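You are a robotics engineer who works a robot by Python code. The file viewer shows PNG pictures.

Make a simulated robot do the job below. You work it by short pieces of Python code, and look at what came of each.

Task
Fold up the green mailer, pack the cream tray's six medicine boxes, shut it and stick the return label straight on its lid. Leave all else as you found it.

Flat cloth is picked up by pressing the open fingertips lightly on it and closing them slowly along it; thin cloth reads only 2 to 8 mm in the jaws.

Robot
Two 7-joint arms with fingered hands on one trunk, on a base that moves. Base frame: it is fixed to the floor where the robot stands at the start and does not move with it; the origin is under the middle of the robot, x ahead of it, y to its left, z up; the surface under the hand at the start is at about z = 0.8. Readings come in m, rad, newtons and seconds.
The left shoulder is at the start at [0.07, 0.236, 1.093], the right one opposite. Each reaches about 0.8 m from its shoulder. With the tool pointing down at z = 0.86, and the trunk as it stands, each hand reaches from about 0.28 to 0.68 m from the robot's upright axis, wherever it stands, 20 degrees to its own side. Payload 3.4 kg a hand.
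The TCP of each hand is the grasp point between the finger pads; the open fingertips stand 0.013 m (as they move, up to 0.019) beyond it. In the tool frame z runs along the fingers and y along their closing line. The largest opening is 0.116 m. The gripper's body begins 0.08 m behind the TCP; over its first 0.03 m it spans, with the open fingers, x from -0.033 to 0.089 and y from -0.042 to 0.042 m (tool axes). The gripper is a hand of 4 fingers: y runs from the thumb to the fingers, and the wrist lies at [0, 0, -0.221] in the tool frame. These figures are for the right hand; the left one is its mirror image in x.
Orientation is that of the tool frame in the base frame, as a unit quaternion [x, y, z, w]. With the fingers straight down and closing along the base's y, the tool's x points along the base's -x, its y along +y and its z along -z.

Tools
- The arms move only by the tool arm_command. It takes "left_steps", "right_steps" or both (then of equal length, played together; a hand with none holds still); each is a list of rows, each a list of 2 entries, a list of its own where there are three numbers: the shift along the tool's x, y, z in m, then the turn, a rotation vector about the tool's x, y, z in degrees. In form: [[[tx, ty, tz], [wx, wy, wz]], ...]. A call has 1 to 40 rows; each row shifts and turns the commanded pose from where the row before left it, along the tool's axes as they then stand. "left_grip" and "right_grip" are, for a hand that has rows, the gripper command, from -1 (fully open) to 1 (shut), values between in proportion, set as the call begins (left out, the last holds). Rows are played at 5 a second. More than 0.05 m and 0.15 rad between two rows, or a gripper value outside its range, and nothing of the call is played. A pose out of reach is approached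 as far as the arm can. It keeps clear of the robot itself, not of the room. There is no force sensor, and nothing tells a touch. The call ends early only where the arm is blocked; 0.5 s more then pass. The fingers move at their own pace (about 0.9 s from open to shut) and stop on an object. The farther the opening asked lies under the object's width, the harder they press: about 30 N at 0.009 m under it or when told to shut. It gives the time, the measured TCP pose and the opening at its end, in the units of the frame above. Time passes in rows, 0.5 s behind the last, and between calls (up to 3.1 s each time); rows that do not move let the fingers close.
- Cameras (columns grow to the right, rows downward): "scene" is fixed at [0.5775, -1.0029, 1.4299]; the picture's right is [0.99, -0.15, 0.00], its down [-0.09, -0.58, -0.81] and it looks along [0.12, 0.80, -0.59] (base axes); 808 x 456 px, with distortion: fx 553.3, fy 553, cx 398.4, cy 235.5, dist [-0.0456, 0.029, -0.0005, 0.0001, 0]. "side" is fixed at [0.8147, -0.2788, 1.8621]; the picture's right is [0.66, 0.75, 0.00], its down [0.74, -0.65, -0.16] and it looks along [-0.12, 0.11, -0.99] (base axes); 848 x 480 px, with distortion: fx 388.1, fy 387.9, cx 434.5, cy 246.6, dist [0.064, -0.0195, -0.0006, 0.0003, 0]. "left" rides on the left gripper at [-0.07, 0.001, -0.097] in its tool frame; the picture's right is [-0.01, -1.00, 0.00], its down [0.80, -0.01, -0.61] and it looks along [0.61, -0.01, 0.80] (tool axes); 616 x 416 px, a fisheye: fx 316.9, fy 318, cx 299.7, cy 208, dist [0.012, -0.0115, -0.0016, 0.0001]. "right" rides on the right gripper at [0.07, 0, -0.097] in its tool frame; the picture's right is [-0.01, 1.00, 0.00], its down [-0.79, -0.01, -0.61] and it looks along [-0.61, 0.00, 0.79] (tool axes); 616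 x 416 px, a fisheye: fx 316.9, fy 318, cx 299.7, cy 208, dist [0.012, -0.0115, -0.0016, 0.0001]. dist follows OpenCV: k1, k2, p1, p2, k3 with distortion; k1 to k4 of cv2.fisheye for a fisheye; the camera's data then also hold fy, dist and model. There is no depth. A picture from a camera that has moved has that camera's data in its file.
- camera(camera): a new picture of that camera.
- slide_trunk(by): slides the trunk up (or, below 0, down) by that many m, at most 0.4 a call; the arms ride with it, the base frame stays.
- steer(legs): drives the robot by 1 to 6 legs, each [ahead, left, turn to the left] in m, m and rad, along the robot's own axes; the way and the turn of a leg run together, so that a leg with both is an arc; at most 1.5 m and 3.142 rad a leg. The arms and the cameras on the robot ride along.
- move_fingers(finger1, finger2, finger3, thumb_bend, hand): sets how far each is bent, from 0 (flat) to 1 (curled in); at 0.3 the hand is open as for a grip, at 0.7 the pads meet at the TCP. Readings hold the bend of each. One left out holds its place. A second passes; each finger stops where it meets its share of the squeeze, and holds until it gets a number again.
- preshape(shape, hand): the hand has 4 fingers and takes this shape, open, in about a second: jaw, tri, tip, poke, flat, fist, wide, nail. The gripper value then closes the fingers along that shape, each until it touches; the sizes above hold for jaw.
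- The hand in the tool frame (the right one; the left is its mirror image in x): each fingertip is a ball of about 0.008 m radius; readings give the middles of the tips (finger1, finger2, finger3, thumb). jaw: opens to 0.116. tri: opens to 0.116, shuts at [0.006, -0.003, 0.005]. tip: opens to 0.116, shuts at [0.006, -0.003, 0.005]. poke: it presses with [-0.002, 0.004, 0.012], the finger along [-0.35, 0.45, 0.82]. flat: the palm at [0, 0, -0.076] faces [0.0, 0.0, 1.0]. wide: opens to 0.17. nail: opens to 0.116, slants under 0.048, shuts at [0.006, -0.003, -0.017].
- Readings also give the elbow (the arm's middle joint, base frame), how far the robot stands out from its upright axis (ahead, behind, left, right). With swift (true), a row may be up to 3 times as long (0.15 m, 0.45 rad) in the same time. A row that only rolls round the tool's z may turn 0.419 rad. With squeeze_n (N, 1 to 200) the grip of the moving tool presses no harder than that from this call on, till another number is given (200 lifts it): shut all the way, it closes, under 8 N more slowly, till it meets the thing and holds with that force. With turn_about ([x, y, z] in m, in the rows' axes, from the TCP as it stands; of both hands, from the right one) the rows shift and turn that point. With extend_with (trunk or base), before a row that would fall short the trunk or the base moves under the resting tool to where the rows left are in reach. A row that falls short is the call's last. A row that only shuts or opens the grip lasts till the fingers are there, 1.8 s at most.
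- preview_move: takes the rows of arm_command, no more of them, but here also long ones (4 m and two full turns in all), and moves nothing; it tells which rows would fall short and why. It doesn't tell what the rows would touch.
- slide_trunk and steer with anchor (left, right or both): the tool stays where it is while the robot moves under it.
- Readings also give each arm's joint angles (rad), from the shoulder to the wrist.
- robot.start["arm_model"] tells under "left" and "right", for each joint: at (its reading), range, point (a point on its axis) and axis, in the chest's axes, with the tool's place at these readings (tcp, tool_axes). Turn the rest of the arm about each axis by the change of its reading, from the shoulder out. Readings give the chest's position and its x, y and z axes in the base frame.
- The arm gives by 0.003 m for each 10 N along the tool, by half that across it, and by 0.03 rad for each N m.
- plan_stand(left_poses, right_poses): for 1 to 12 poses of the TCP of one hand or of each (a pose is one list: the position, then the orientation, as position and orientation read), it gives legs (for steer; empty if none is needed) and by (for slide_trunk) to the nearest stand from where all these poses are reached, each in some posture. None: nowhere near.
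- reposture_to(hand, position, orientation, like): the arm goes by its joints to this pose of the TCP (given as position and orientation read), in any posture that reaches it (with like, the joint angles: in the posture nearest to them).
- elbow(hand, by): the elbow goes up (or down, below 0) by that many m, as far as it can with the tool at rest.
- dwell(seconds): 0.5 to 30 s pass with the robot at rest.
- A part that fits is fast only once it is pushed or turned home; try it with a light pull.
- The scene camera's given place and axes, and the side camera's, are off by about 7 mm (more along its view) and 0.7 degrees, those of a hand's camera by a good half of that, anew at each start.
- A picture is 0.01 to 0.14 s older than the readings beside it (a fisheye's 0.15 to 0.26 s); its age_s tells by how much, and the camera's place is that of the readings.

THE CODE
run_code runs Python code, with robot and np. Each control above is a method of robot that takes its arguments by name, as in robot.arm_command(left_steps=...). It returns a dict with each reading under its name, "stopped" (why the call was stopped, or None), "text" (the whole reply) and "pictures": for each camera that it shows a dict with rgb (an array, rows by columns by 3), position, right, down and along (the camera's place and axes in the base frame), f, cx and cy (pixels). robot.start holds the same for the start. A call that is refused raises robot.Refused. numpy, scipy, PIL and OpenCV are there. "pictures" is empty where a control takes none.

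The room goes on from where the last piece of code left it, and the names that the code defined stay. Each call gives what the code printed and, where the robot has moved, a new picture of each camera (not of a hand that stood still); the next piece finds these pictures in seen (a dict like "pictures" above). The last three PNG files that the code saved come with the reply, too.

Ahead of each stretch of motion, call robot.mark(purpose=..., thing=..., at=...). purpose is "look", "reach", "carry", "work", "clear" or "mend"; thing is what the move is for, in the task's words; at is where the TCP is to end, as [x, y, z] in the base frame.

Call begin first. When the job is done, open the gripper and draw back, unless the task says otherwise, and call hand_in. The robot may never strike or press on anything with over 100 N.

Request:
begin()

```text
The code runs in /workdir/runs/start0.
t: 0.0
left_position: [0.4119, 0.0024, 1.0976]
left_orientation: [0.0, 1.0, 0.0, 0.0]
left_width: 0.1161
left_shape: jaw
left_bend: [0.3, 0.3, 0.3, 0.3]
left_fingertips: [[-0.0188, 0.0654, 0.0049], [0.0192, 0.0662, 0.0046], [0.0186, -0.0657, 0.0043], [-0.0185, -0.0656, 0.005]]
left_joint angles: [1.866, 0.202, -1.204, 1.463, -1.304, 2.011, -0.197]
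left_elbow: [0.3277, 0.2648, 1.1824]
right_position: [0.3644, -0.3033, 1.0193]
right_orientation: [0.0, 1.0, 0.0, -0.001]
right_width: 0.116
right_shape: jaw
right_bend: [0.3, 0.3, 0.3, 0.3]
right_fingertips: [[0.0186, 0.0652, 0.0054], [-0.0184, 0.0659, 0.0045], [-0.0192, -0.0658, 0.0053], [0.02, -0.0666, 0.0054]]
right_joint angles: [1.545, 1.3, -1.03, 2.115, -1.293, 2.011, 2.445]
right_elbow: [0.1652, -0.4911, 1.1073]
trunk travel left (down, up): [-0.6, 0.34]
robot x, y, heading: [0.0011, 0.0009, -0.004]
stands out: [0.507, 0.263, 0.333, 0.565]
chest position: [0.0026, -0.0002, 1.0926]
chest axes: [[1.0, 0.0, -0.0025], [0.0, 1.0, 0.0012], [0.0025, -0.0012, 1.0]]
at 0 s; pictures: scene, right, left, side
```

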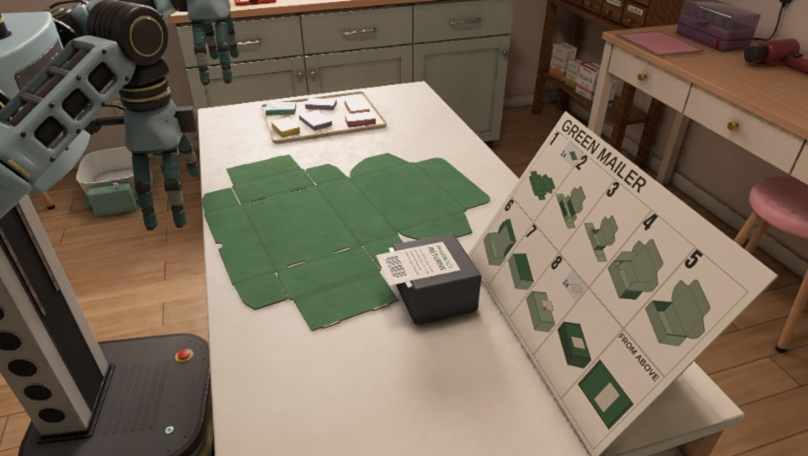

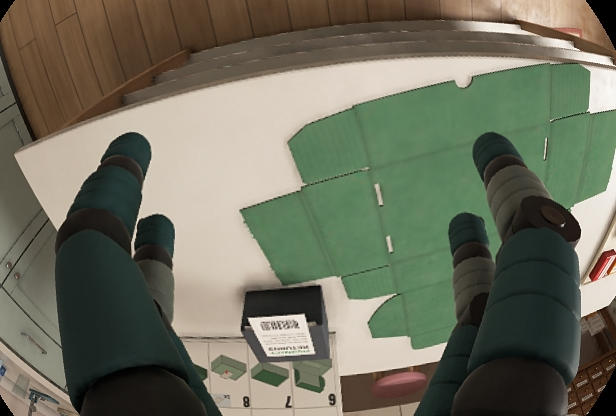

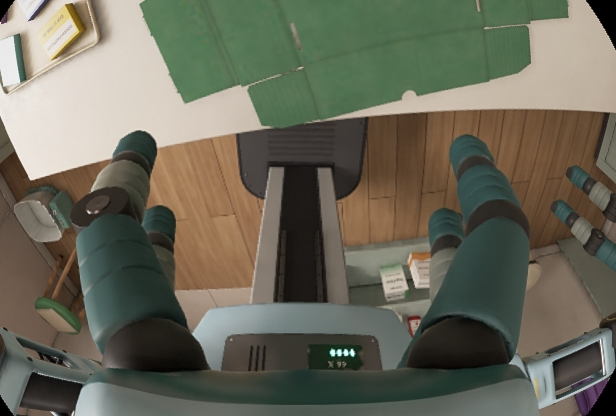

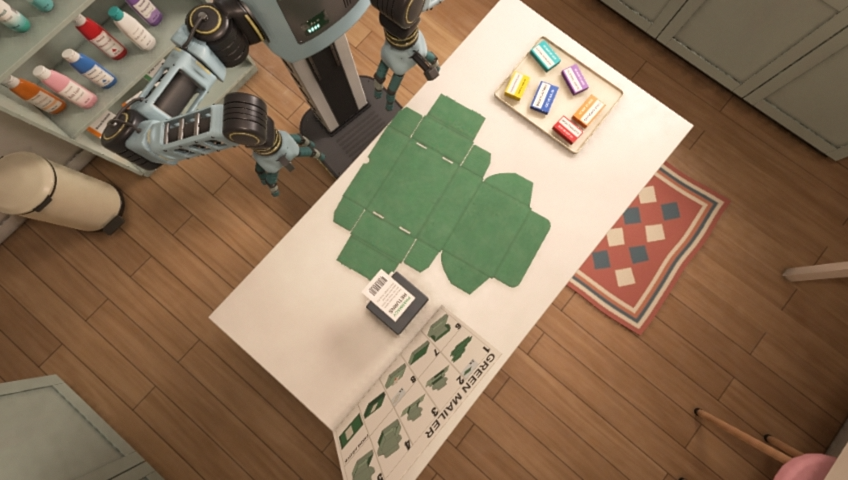

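```python
import cv2, json, os
from PIL import Image
print(robot.start.keys())
P=robot.start['pictures']
for k,v in P.items():
    print(k,{a:(b if a!='rgb' else b.shape) for a,b in v.items()})
print(robot.start['arm_model'])
print(os.listdir('.'))
def crop(img,x0,y0,x1,y1,s,name):
    c=img[y0:y1,x0:x1]
    c=cv2.resize(c,None,fx=s,fy=s,interpolation=cv2.INTER_CUBIC)
    Image.fromarray(c).save(name)
crop(P['scene']['rgb'],460,100,790,456,3.5,'a.png')
crop(P['side']['rgb'],310,20,640,350,3.5,'b.png')
crop(P['scene']['rgb'],190,80,510,350,4,'c.png')
```

```text
dict_keys(['stopped', 'text', 't', 'left_position', 'left_orientation', 'left_width', 'left_shape', 'left_bend', 'left_fingertips', 'left_joint angles', 'left_elbow', 'right_position', 'right_orientation', 'right_width', 'right_shape', 'right_bend', 'right_fingertips', 'right_joint angles', 'right_elbow', 'trunk travel left (down, up)', 'robot x, y, heading', 'stands out', 'chest position', 'chest axes', 'pictures', 'arm_model'])
scene {'position': array([ 0.5775, -1.0029,  1.4299]), 'right': array([ 0.989 , -0.1479,  0.    ]), 'down': array([-0.0867, -0.5797, -0.8102]), 'along': array([ 0.1198,  0.8013, -0.5861]), 'f': 553.3, 'cx': 398.4, 'cy': 235.5, 'fy': 553.0, 'dist': array([-0.0456,  0.029 , -0.0005,  0.0001,  0.    ]), 'model': 'radial', 'age_s': 0.023, 'rgb': (456, 808, 3)}
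right {'position': array([ 0.2952, -0.3036,  1.1176]), 'right': array([0.0108, 1.    , 0.0012]), 'down': array([ 0.7962, -0.0093,  0.605 ]), 'along': array([ 0.605 , -0.0056, -0.7962]), 'f': 316.9, 'cx': 299.7, 'cy': 208.0, 'fy': 318.0, 'dist': array([ 0.012 , -0.0115, -0.0016,  0.0001]), 'model': 'fisheye', 'age_s': 0.22, 'rgb': (416, 616, 3)}
left {'position': array([0.4806, 0.0039, 1.1944]), 'right': array([ 8.9e-03, -1.0e+00, -5.0e-04]), 'down': array([-0.7951, -0.0073,  0.6064]), 'along': array([-0.6063, -0.0049, -0.7952]), 'f': 316.9, 'cx': 299.7, 'cy': 208.0, 'fy': 318.0, 'dist': array([ 0.012 , -0.0115, -0.0016,  0.0001]), 'model': 'fisheye', 'age_s': 0.196, 'rgb': (416, 616, 3)}
side {'position': array([ 0.8147, -0.2788,  1.8621]), 'right': array([0.6577, 0.7533, 0.    ]), 'down': array([ 0.743 , -0.6487, -0.1645]), 'along': array([-0.1239,  0.1082, -0.9864]), 'f': 388.1, 'cx': 434.5, 'cy': 246.6, 'fy': 387.9, 'dist': array([ 0.064 , -0.0195, -0.0006,  0.0003,  0.    ]), 'model': 'radial', 'age_s': 0.031, 'rgb': (480, 848, 3)}
{'left': {'at': [1.86593, 0.20228, -1.20393, 1.46328, -1.30463, 2.01044, -0.19635], 'range': [[-1.15192, 2.96706], [-0.40143, 2.56563], [-2.56563, 2.56563], [0.03491, 2.51327], [-2.86234, 2.86234], [-2.00713, 2.00713], [-3.00197, 3.00197]], 'point': [[0.0673, 0.1706, 0.0], [0.0673, 0.2375, 0.0], [0.1441, 0.254, 0.0235], [0.3255, 0.2663, 0.0899], [0.3689, 0.1887, 0.1384], [0.4049, 0.0056, 0.2266], [0.4051, 0.0055, 0.1716]], 'axis': [[0.0, -1.0, 0.0012], [-0.2933, 0.0012, 0.956], [-0.9365, -0.2012, -0.287], [0.3426, -0.3524, -0.8709], [-0.1741, 0.8871, -0.4275], [0.9808, 0.1949, 0.005], [-0.0053, 0.0011, 1.0]], 'slides': [False, False, False, False, False, False, False], 'tcp': [0.406, 0.0053, 0.0052], 'tool_axes': [[-1.0, 0.0003, -0.0053],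 [0.0003, 1.0, -0.0011], [0.0053, -0.0011, -1.0]]}, 'right': {'at': [1.54462, 1.30114, -1.02922, 2.11516, -1.29277, 2.01027, 2.44486], 'range': [[-1.15192, 2.96706], [-0.40143, 2.56563], [-2.56563, 2.56563], [0.03491, 2.51327], [-2.86234, 2.86234], [-2.00713, 2.00713], [-3.00197, 3.00197]], 'point': [[0.0673, -0.1678, 0.0005], [0.0673, -0.2347, 0.0006], [0.0891, -0.3138, 0.0001], [0.1641, -0.4918, 0.0134], [0.2393, -0.4445, 0.062], [0.3588, -0.3011, 0.1501], [0.359, -0.3012, 0.0951]], 'axis': [[0.0, -1.0, 0.0012], [-0.0237, -0.0012, -0.9997], [0.2663, -0.9639, -0.0051], [-0.4765, -0.1363, 0.8686], [0.5789, 0.6949, 0.4266], [-0.7671, 0.6415, -0.0041], [0.004, -0.0017, -1.0]], 'slides': [False, False, False, False, False, False, False], 'tcp': [0.3597, -0.3015, -0.0714], 'tool_axes': [[-1.0, -0.0002, -0.004], [-0.0002, 1.0, -0.0017], [0.004, -0.0017, -1.0]]}}
['now.json', '.link', '.new', '.mark', '.shown', 'printed.txt', 'pics']
at 0 s; pictures: a.png, b.png, c.png
```

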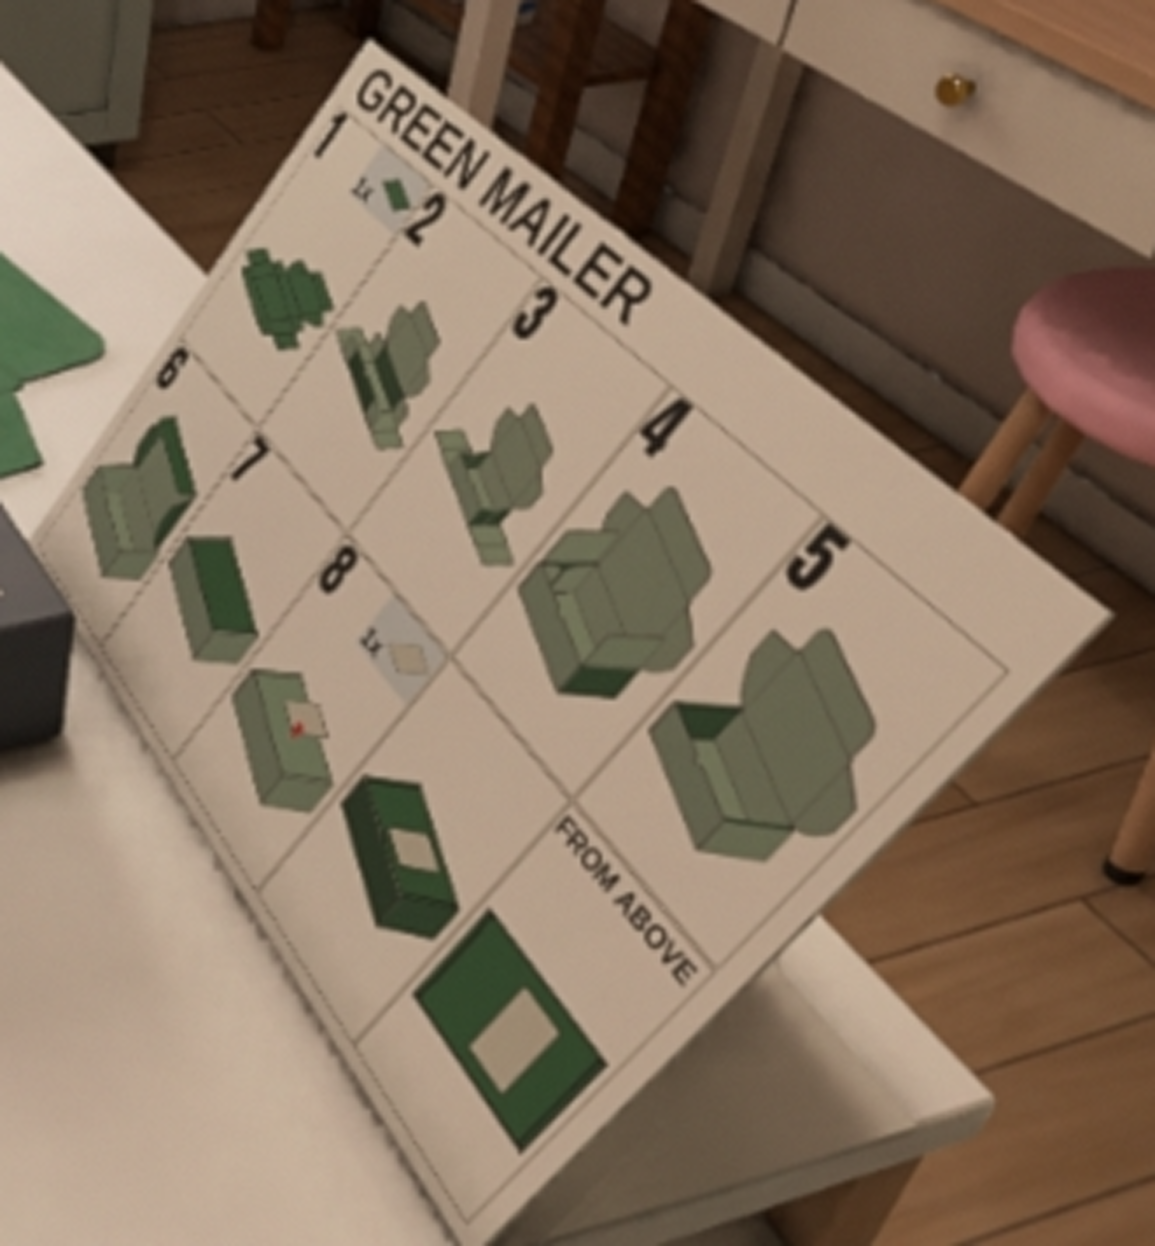

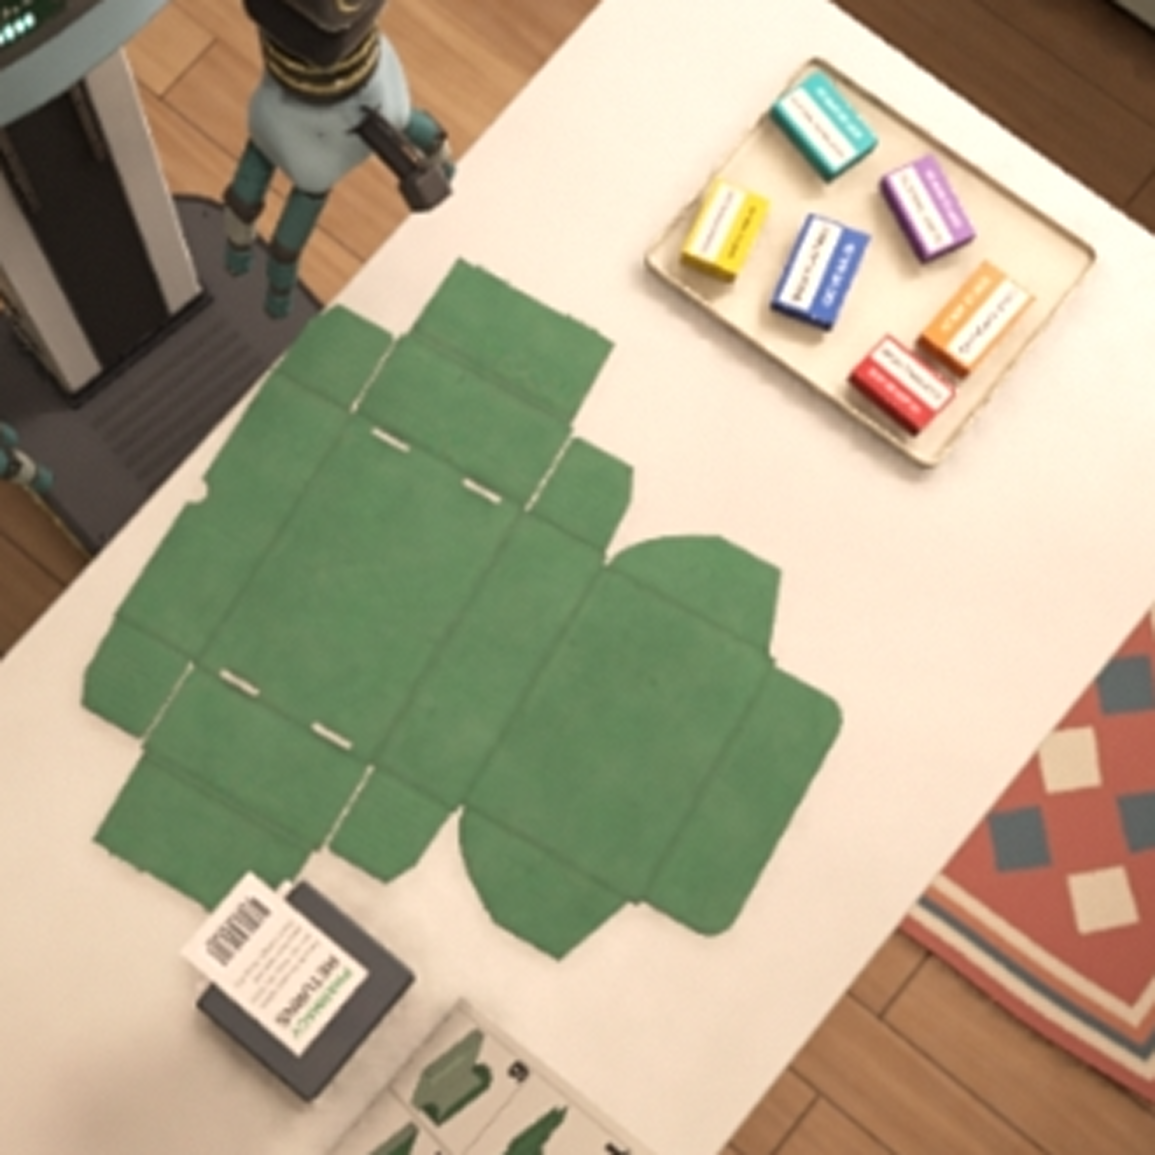

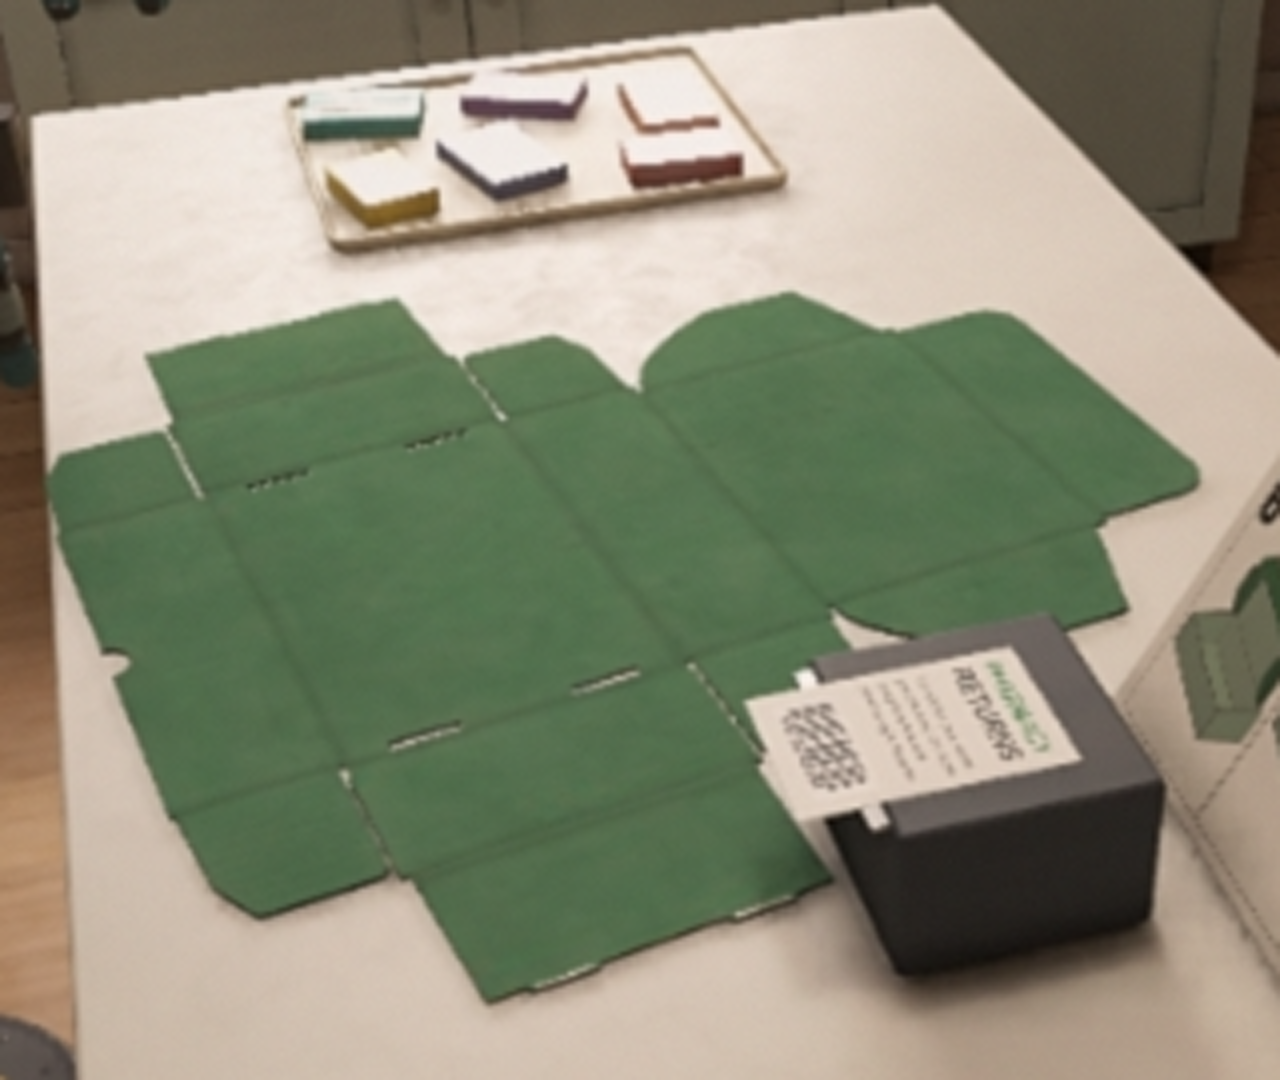

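```python
from scipy.spatial.transform import Rotation as Rot
def camR(c): return np.array([c['right'],c['down'],c['along']],float)
def proj(c,X):
    X=np.asarray(X,float); sh=X.shape[:-1]
    p=(X.reshape(-1,3)-c['position'])@camR(c).T
    d=c['dist']
    if c['model']=='fisheye':
        r=np.hypot(p[:,0],p[:,1]); th=np.arctan2(r,p[:,2])
        td=th*(1+d[0]*th**2+d[1]*th**4+d[2]*th**6+d[3]*th**8)
        s=td/np.maximum(r,1e-9); x=p[:,0]*s; y=p[:,1]*s
    else:
        z=np.maximum(p[:,2],1e-6)
        a=p[:,0]/z; b=p[:,1]/z; r2=a*a+b*b
        k=1+d[0]*r2+d[1]*r2**2+d[4]*r2**3
        x=a*k+2*d[2]*a*b+d[3]*(r2+2*a*a); y=b*k+d[2]*(r2+2*b*b)+2*d[3]*a*b
    return np.stack([x*c['f']+c['cx'],y*c['fy']+c['cy']],-1).reshape(sh+(2,))
def ray(c,uv):
    uv=np.asarray(uv,float).reshape(-1,1,2)
    K=np.array([[c['f'],0,c['cx']],[0,c['fy'],c['cy']],[0,0,1]])
    if c['model']=='fisheye':
        x=(uv[:,0,0]-c['cx'])/c['f']; y=(uv[:,0,1]-c['cy'])/c['fy']; td=np.hypot(x,y); th=td.copy(); d=c['dist']
        for i in range(30): th=td/(1+d[0]*th**2+d[1]*th**4+d[2]*th**6+d[3]*th**8)
        s=np.sin(th)/np.maximum(td,1e-9); v=np.stack([x*s,y*s,np.cos(th)],-1)
    else:
        n=cv2.undistortPoints(uv,K,np.array(c['dist']))[:,0]
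        v=np.c_[n,np.ones(len(n))]
    v=v@camR(c); return v/np.linalg.norm(v,axis=1,keepdims=True)
def onz(c,uv,z):
    v=ray(c,uv); t=(z-c['position'][2])/v[:,2]
    return c['position']+v*t[:,None]
def tri(obs):
    A=np.zeros((3,3));b=np.zeros(3)
    for c,uv in obs:
        v=ray(c,uv)[0]; M=np.eye(3)-np.outer(v,v); A+=M; b+=M@c['position']
    X=np.linalg.solve(A,b)
    return X,[np.round(proj(c,X)-uv,1) for c,uv in obs]
def snap(name,n=1):
    acc=None
    for i in range(n):
        r=robot.camera(camera=name); c=dict(r['pictures'][name])
        acc=c['rgb'].astype(np.float32) if acc is None else acc+c['rgb']
    c['rgb']=np.clip(acc/n+.5,0,255).astype(np.uint8)
    return c
S0={k:snap(k,6) for k in ['scene','side','left','right']}
def warp_plane(c,o,ex,ey,W,H):
    u,v=np.meshgrid(np.arange(W),np.arange(H))
    X=o+u[...,None]*ex+v[...,None]*ey
    m=proj(c,X).astype(np.float32)
    return cv2.remap(c['rgb'],m[...,0],m[...,1],cv2.INTER_CUBIC)
# board corners in the scene picture
pts=np.array([[460+370/3.5,100+40/3.5],[460+1113/3.5,100+612/3.5],[460+470/3.5,100+1265/3.5],[460+30/3.5,100+545/3.5]],np.float32)
Hm=cv2.getPerspectiveTransform(pts,np.array([[20,20],[1580,20],[1580,900],[20,900]],np.float32))
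Image.fromarray(cv2.warpPerspective(S0['scene']['rgb'],Hm,(1600,940),flags=cv2.INTER_CUBIC)).save('a.png')
for nm,uvs,uvd in [('tableFL',(198.5,109.5),(0,0))]: pass
print(tri([(S0['scene'],(424.5,81.5)),(S0['side'],(692.5,126))]))
print(tri([(S0['scene'],(190+490/4,80+1000/4)),(S0['side'],(310+95/3.5,20+838/3.5))]))
print(tri([(S0['scene'],(190+147/4,80+355/4)),(S0['side'],(310+461/3.5,20+260/3.5))]))
print(tri([(S0['scene'],(190+792/4,80+292/4)),(S0['side'],(310+780/3.5,20+570/3.5))]))
print(robot.camera(camera='side')['t'] if 't' in robot.camera(camera='side') else None)
```

```text
(array([0.89789311, 0.59461816, 0.82848703]), [array([0.5, 0.1]), array([-0.3, -0.5])])
(array([ 0.53578187, -0.38611224,  0.81317652]), [array([-0., -0.]), array([0., 0.])])
(array([0.35767036, 0.14548826, 0.81795683]), [array([1.4, 0.4]), array([-0.6, -1. ])])
(array([0.72747159, 0.1589702 , 0.82281124]), [array([0.4, 0.1]), array([-0.2, -0.3])])
None
at 0 s; pictures: a.png
```

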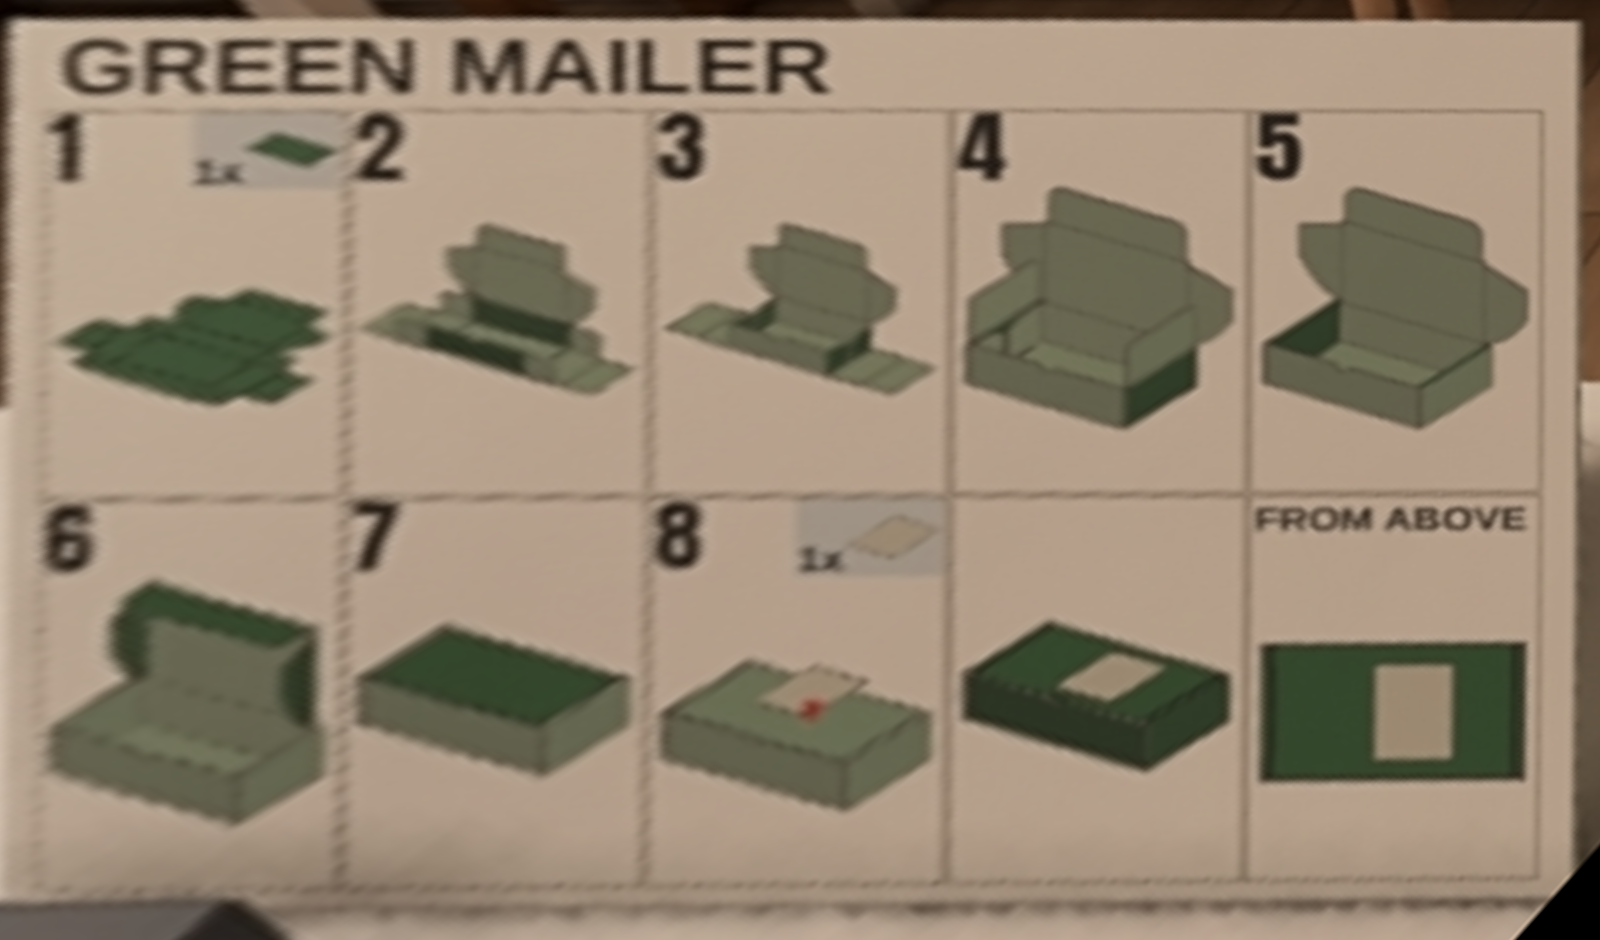

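```python
def topview(c,z,x0=0.28,x1=0.98,y0=-0.5,y1=0.25,res=0.0006,grid=0.05):
    # image up = +x, image right = -y
    W=int((y1-y0)/res);H=int((x1-x0)/res)
    im=warp_plane(c,np.array([x1,y1,z]),np.array([0,-res,0]),np.array([-res,0,0]),W,H).copy()
    if grid:
        for x in np.arange(np.ceil(x0/grid)*grid,x1,grid):
            v=int(round((x1-x)/res)); cv2.line(im,(0,v),(12,v),(255,0,0),1); cv2.putText(im,'%.2f'%x,(14,v+4),0,0.45,(255,0,0),1)
            for y in np.arange(np.ceil(y0/grid)*grid,y1,grid):
                u=int(round((y1-y)/res)); cv2.drawMarker(im,(u,v),(255,0,0),cv2.MARKER_CROSS,5,1)
        for y in np.arange(np.ceil(y0/grid)*grid,y1,grid):
            u=int(round((y1-y)/res)); cv2.putText(im,'%.2f'%y,(u-18,14),0,0.45,(255,0,0),1)
    return im
def save(im,n): Image.fromarray(im).save(n)
save(topview(S0['side'],0.81),'a.png');save(topview(S0['scene'],0.81),'b.png');save(topview(S0['right'],0.81),'c.png')
```

```text
at 0 s; pictures: a.png, b.png, c.png
```

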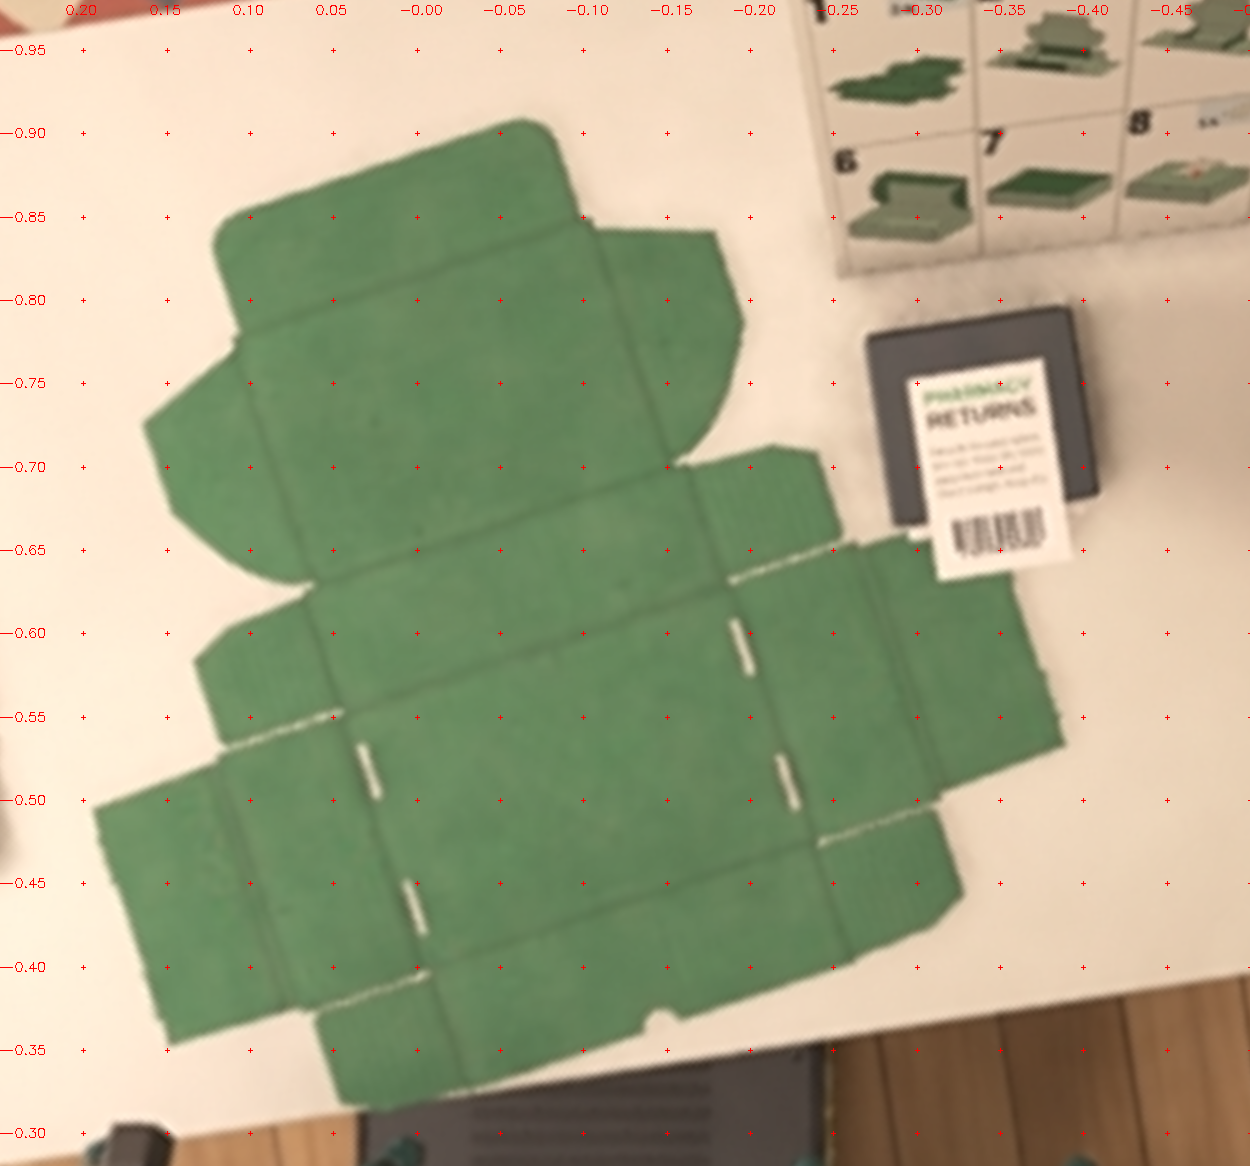

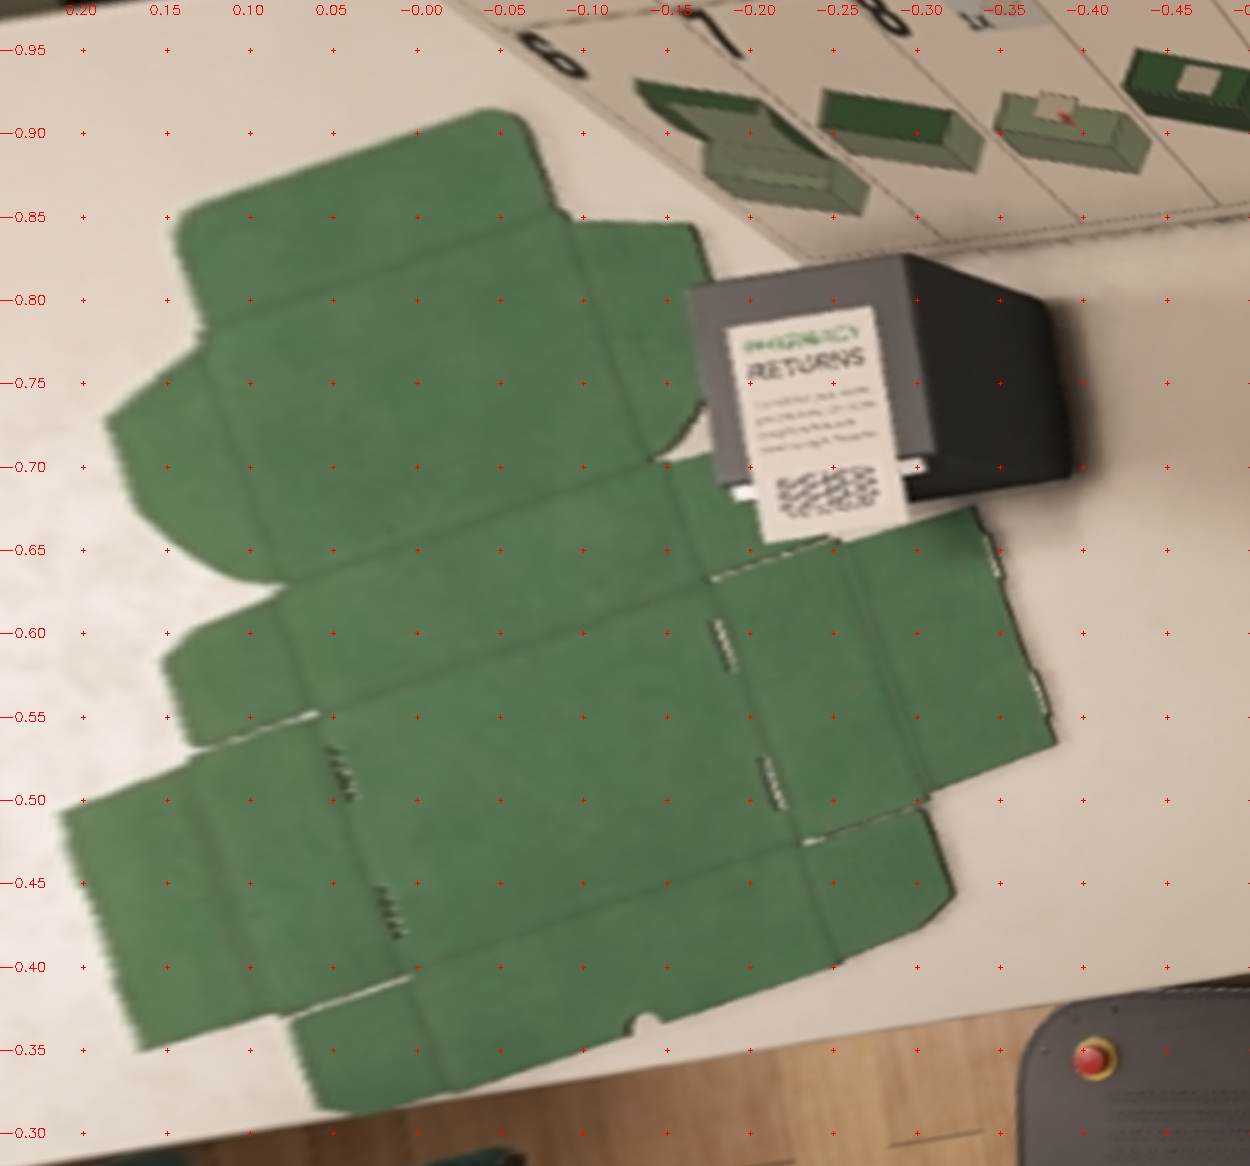

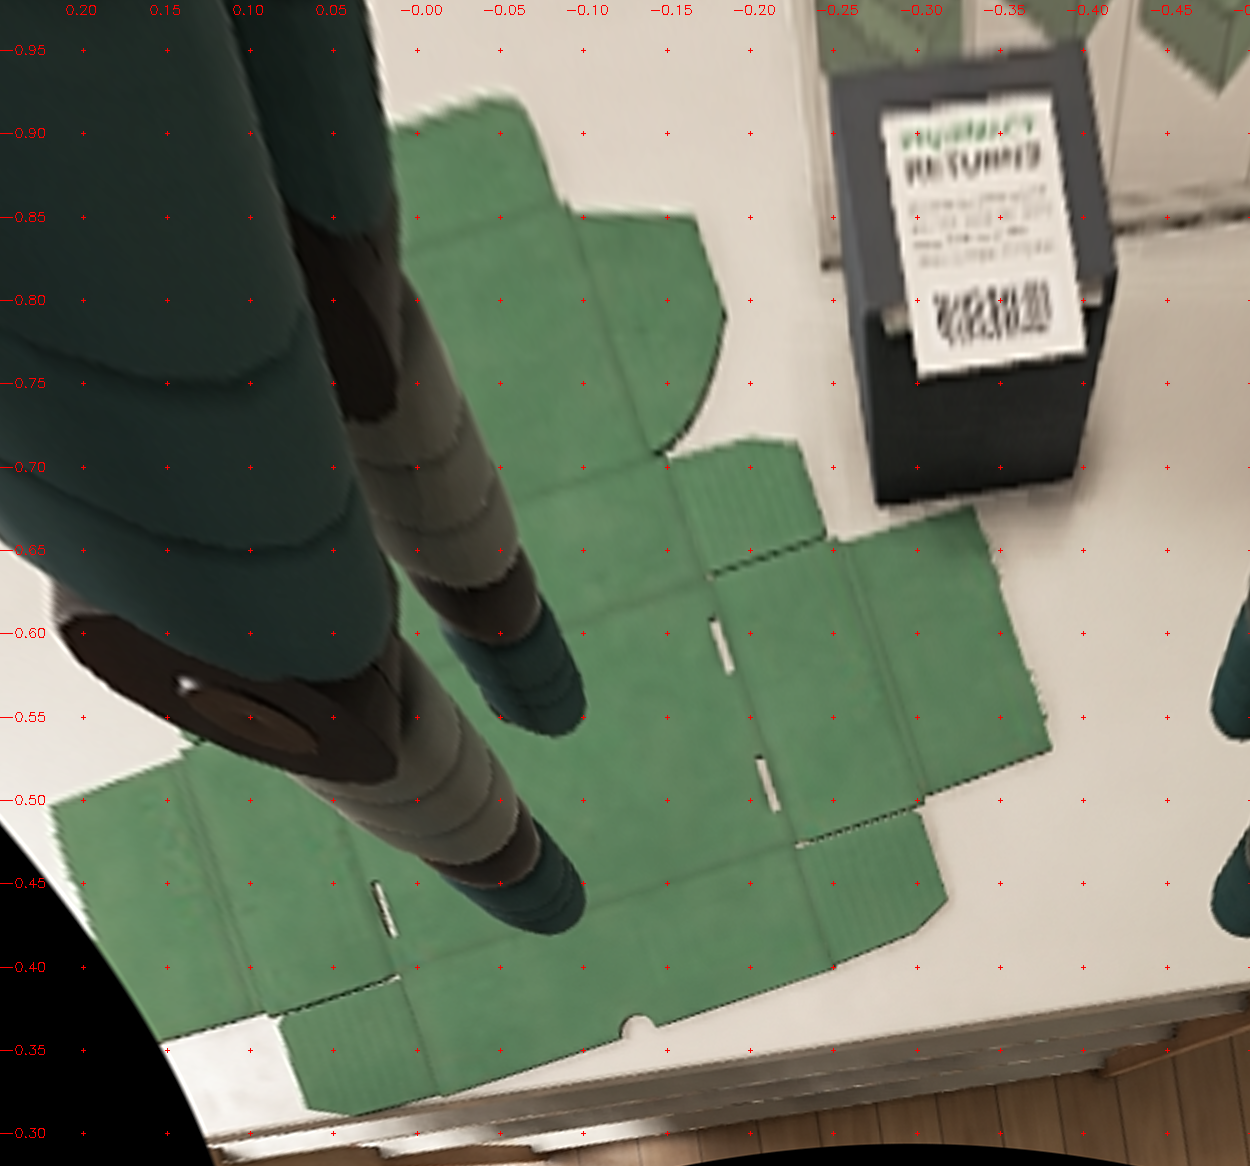

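```python
save(topview(S0['left'],0.81,x0=0.25,x1=0.7,y0=-0.45,y1=0.45,res=0.0006),'a.png')
ST=robot.start
def toolpose(r,h): return np.array(r[h+'_position'],float),Rot.from_quat(r[h+'_orientation']).as_matrix()
def tips(r,h):
    p,R=toolpose(r,h); return p+np.array(r[h+'_fingertips'])@R.T
def overlay(c,X,box,s,col=(255,0,0),rad=None):
    x0,y0,x1,y1=box
    im=cv2.resize(c['rgb'][y0:y1,x0:x1],None,fx=s,fy=s,interpolation=cv2.INTER_CUBIC).copy()
    for x in np.asarray(X).reshape(-1,3):
        uv=(proj(c,x)-[x0,y0]+0.5)*s-0.5
        if np.all(np.abs(uv)<1e4):
            cv2.drawMarker(im,tuple(int(round(a)) for a in uv),col,cv2.MARKER_CROSS,7,1)
            if rad: cv2.circle(im,tuple(int(round(a)) for a in uv),int(rad/np.linalg.norm(x-c['position'])*c['f']*s),col,1)
    return im
T=np.r_[tips(ST,'left'),tips(ST,'right')]
a=overlay(S0['scene'],T,(110,20,260,240),5,rad=.008); b=overlay(S0['side'],T,(240,20,460,240),5,rad=.008)
save(np.hstack([a,b]),'b.png')
a=overlay(S0['left'],tips(ST,'left'),(60,100,560,280),3,rad=.008); b=overlay(S0['right'],tips(ST,'right'),(60,100,560,280),3,rad=.008)
save(np.vstack([a,b]),'c.png')
```

```text
at 0 s; pictures: a.png, b.png, c.png
```

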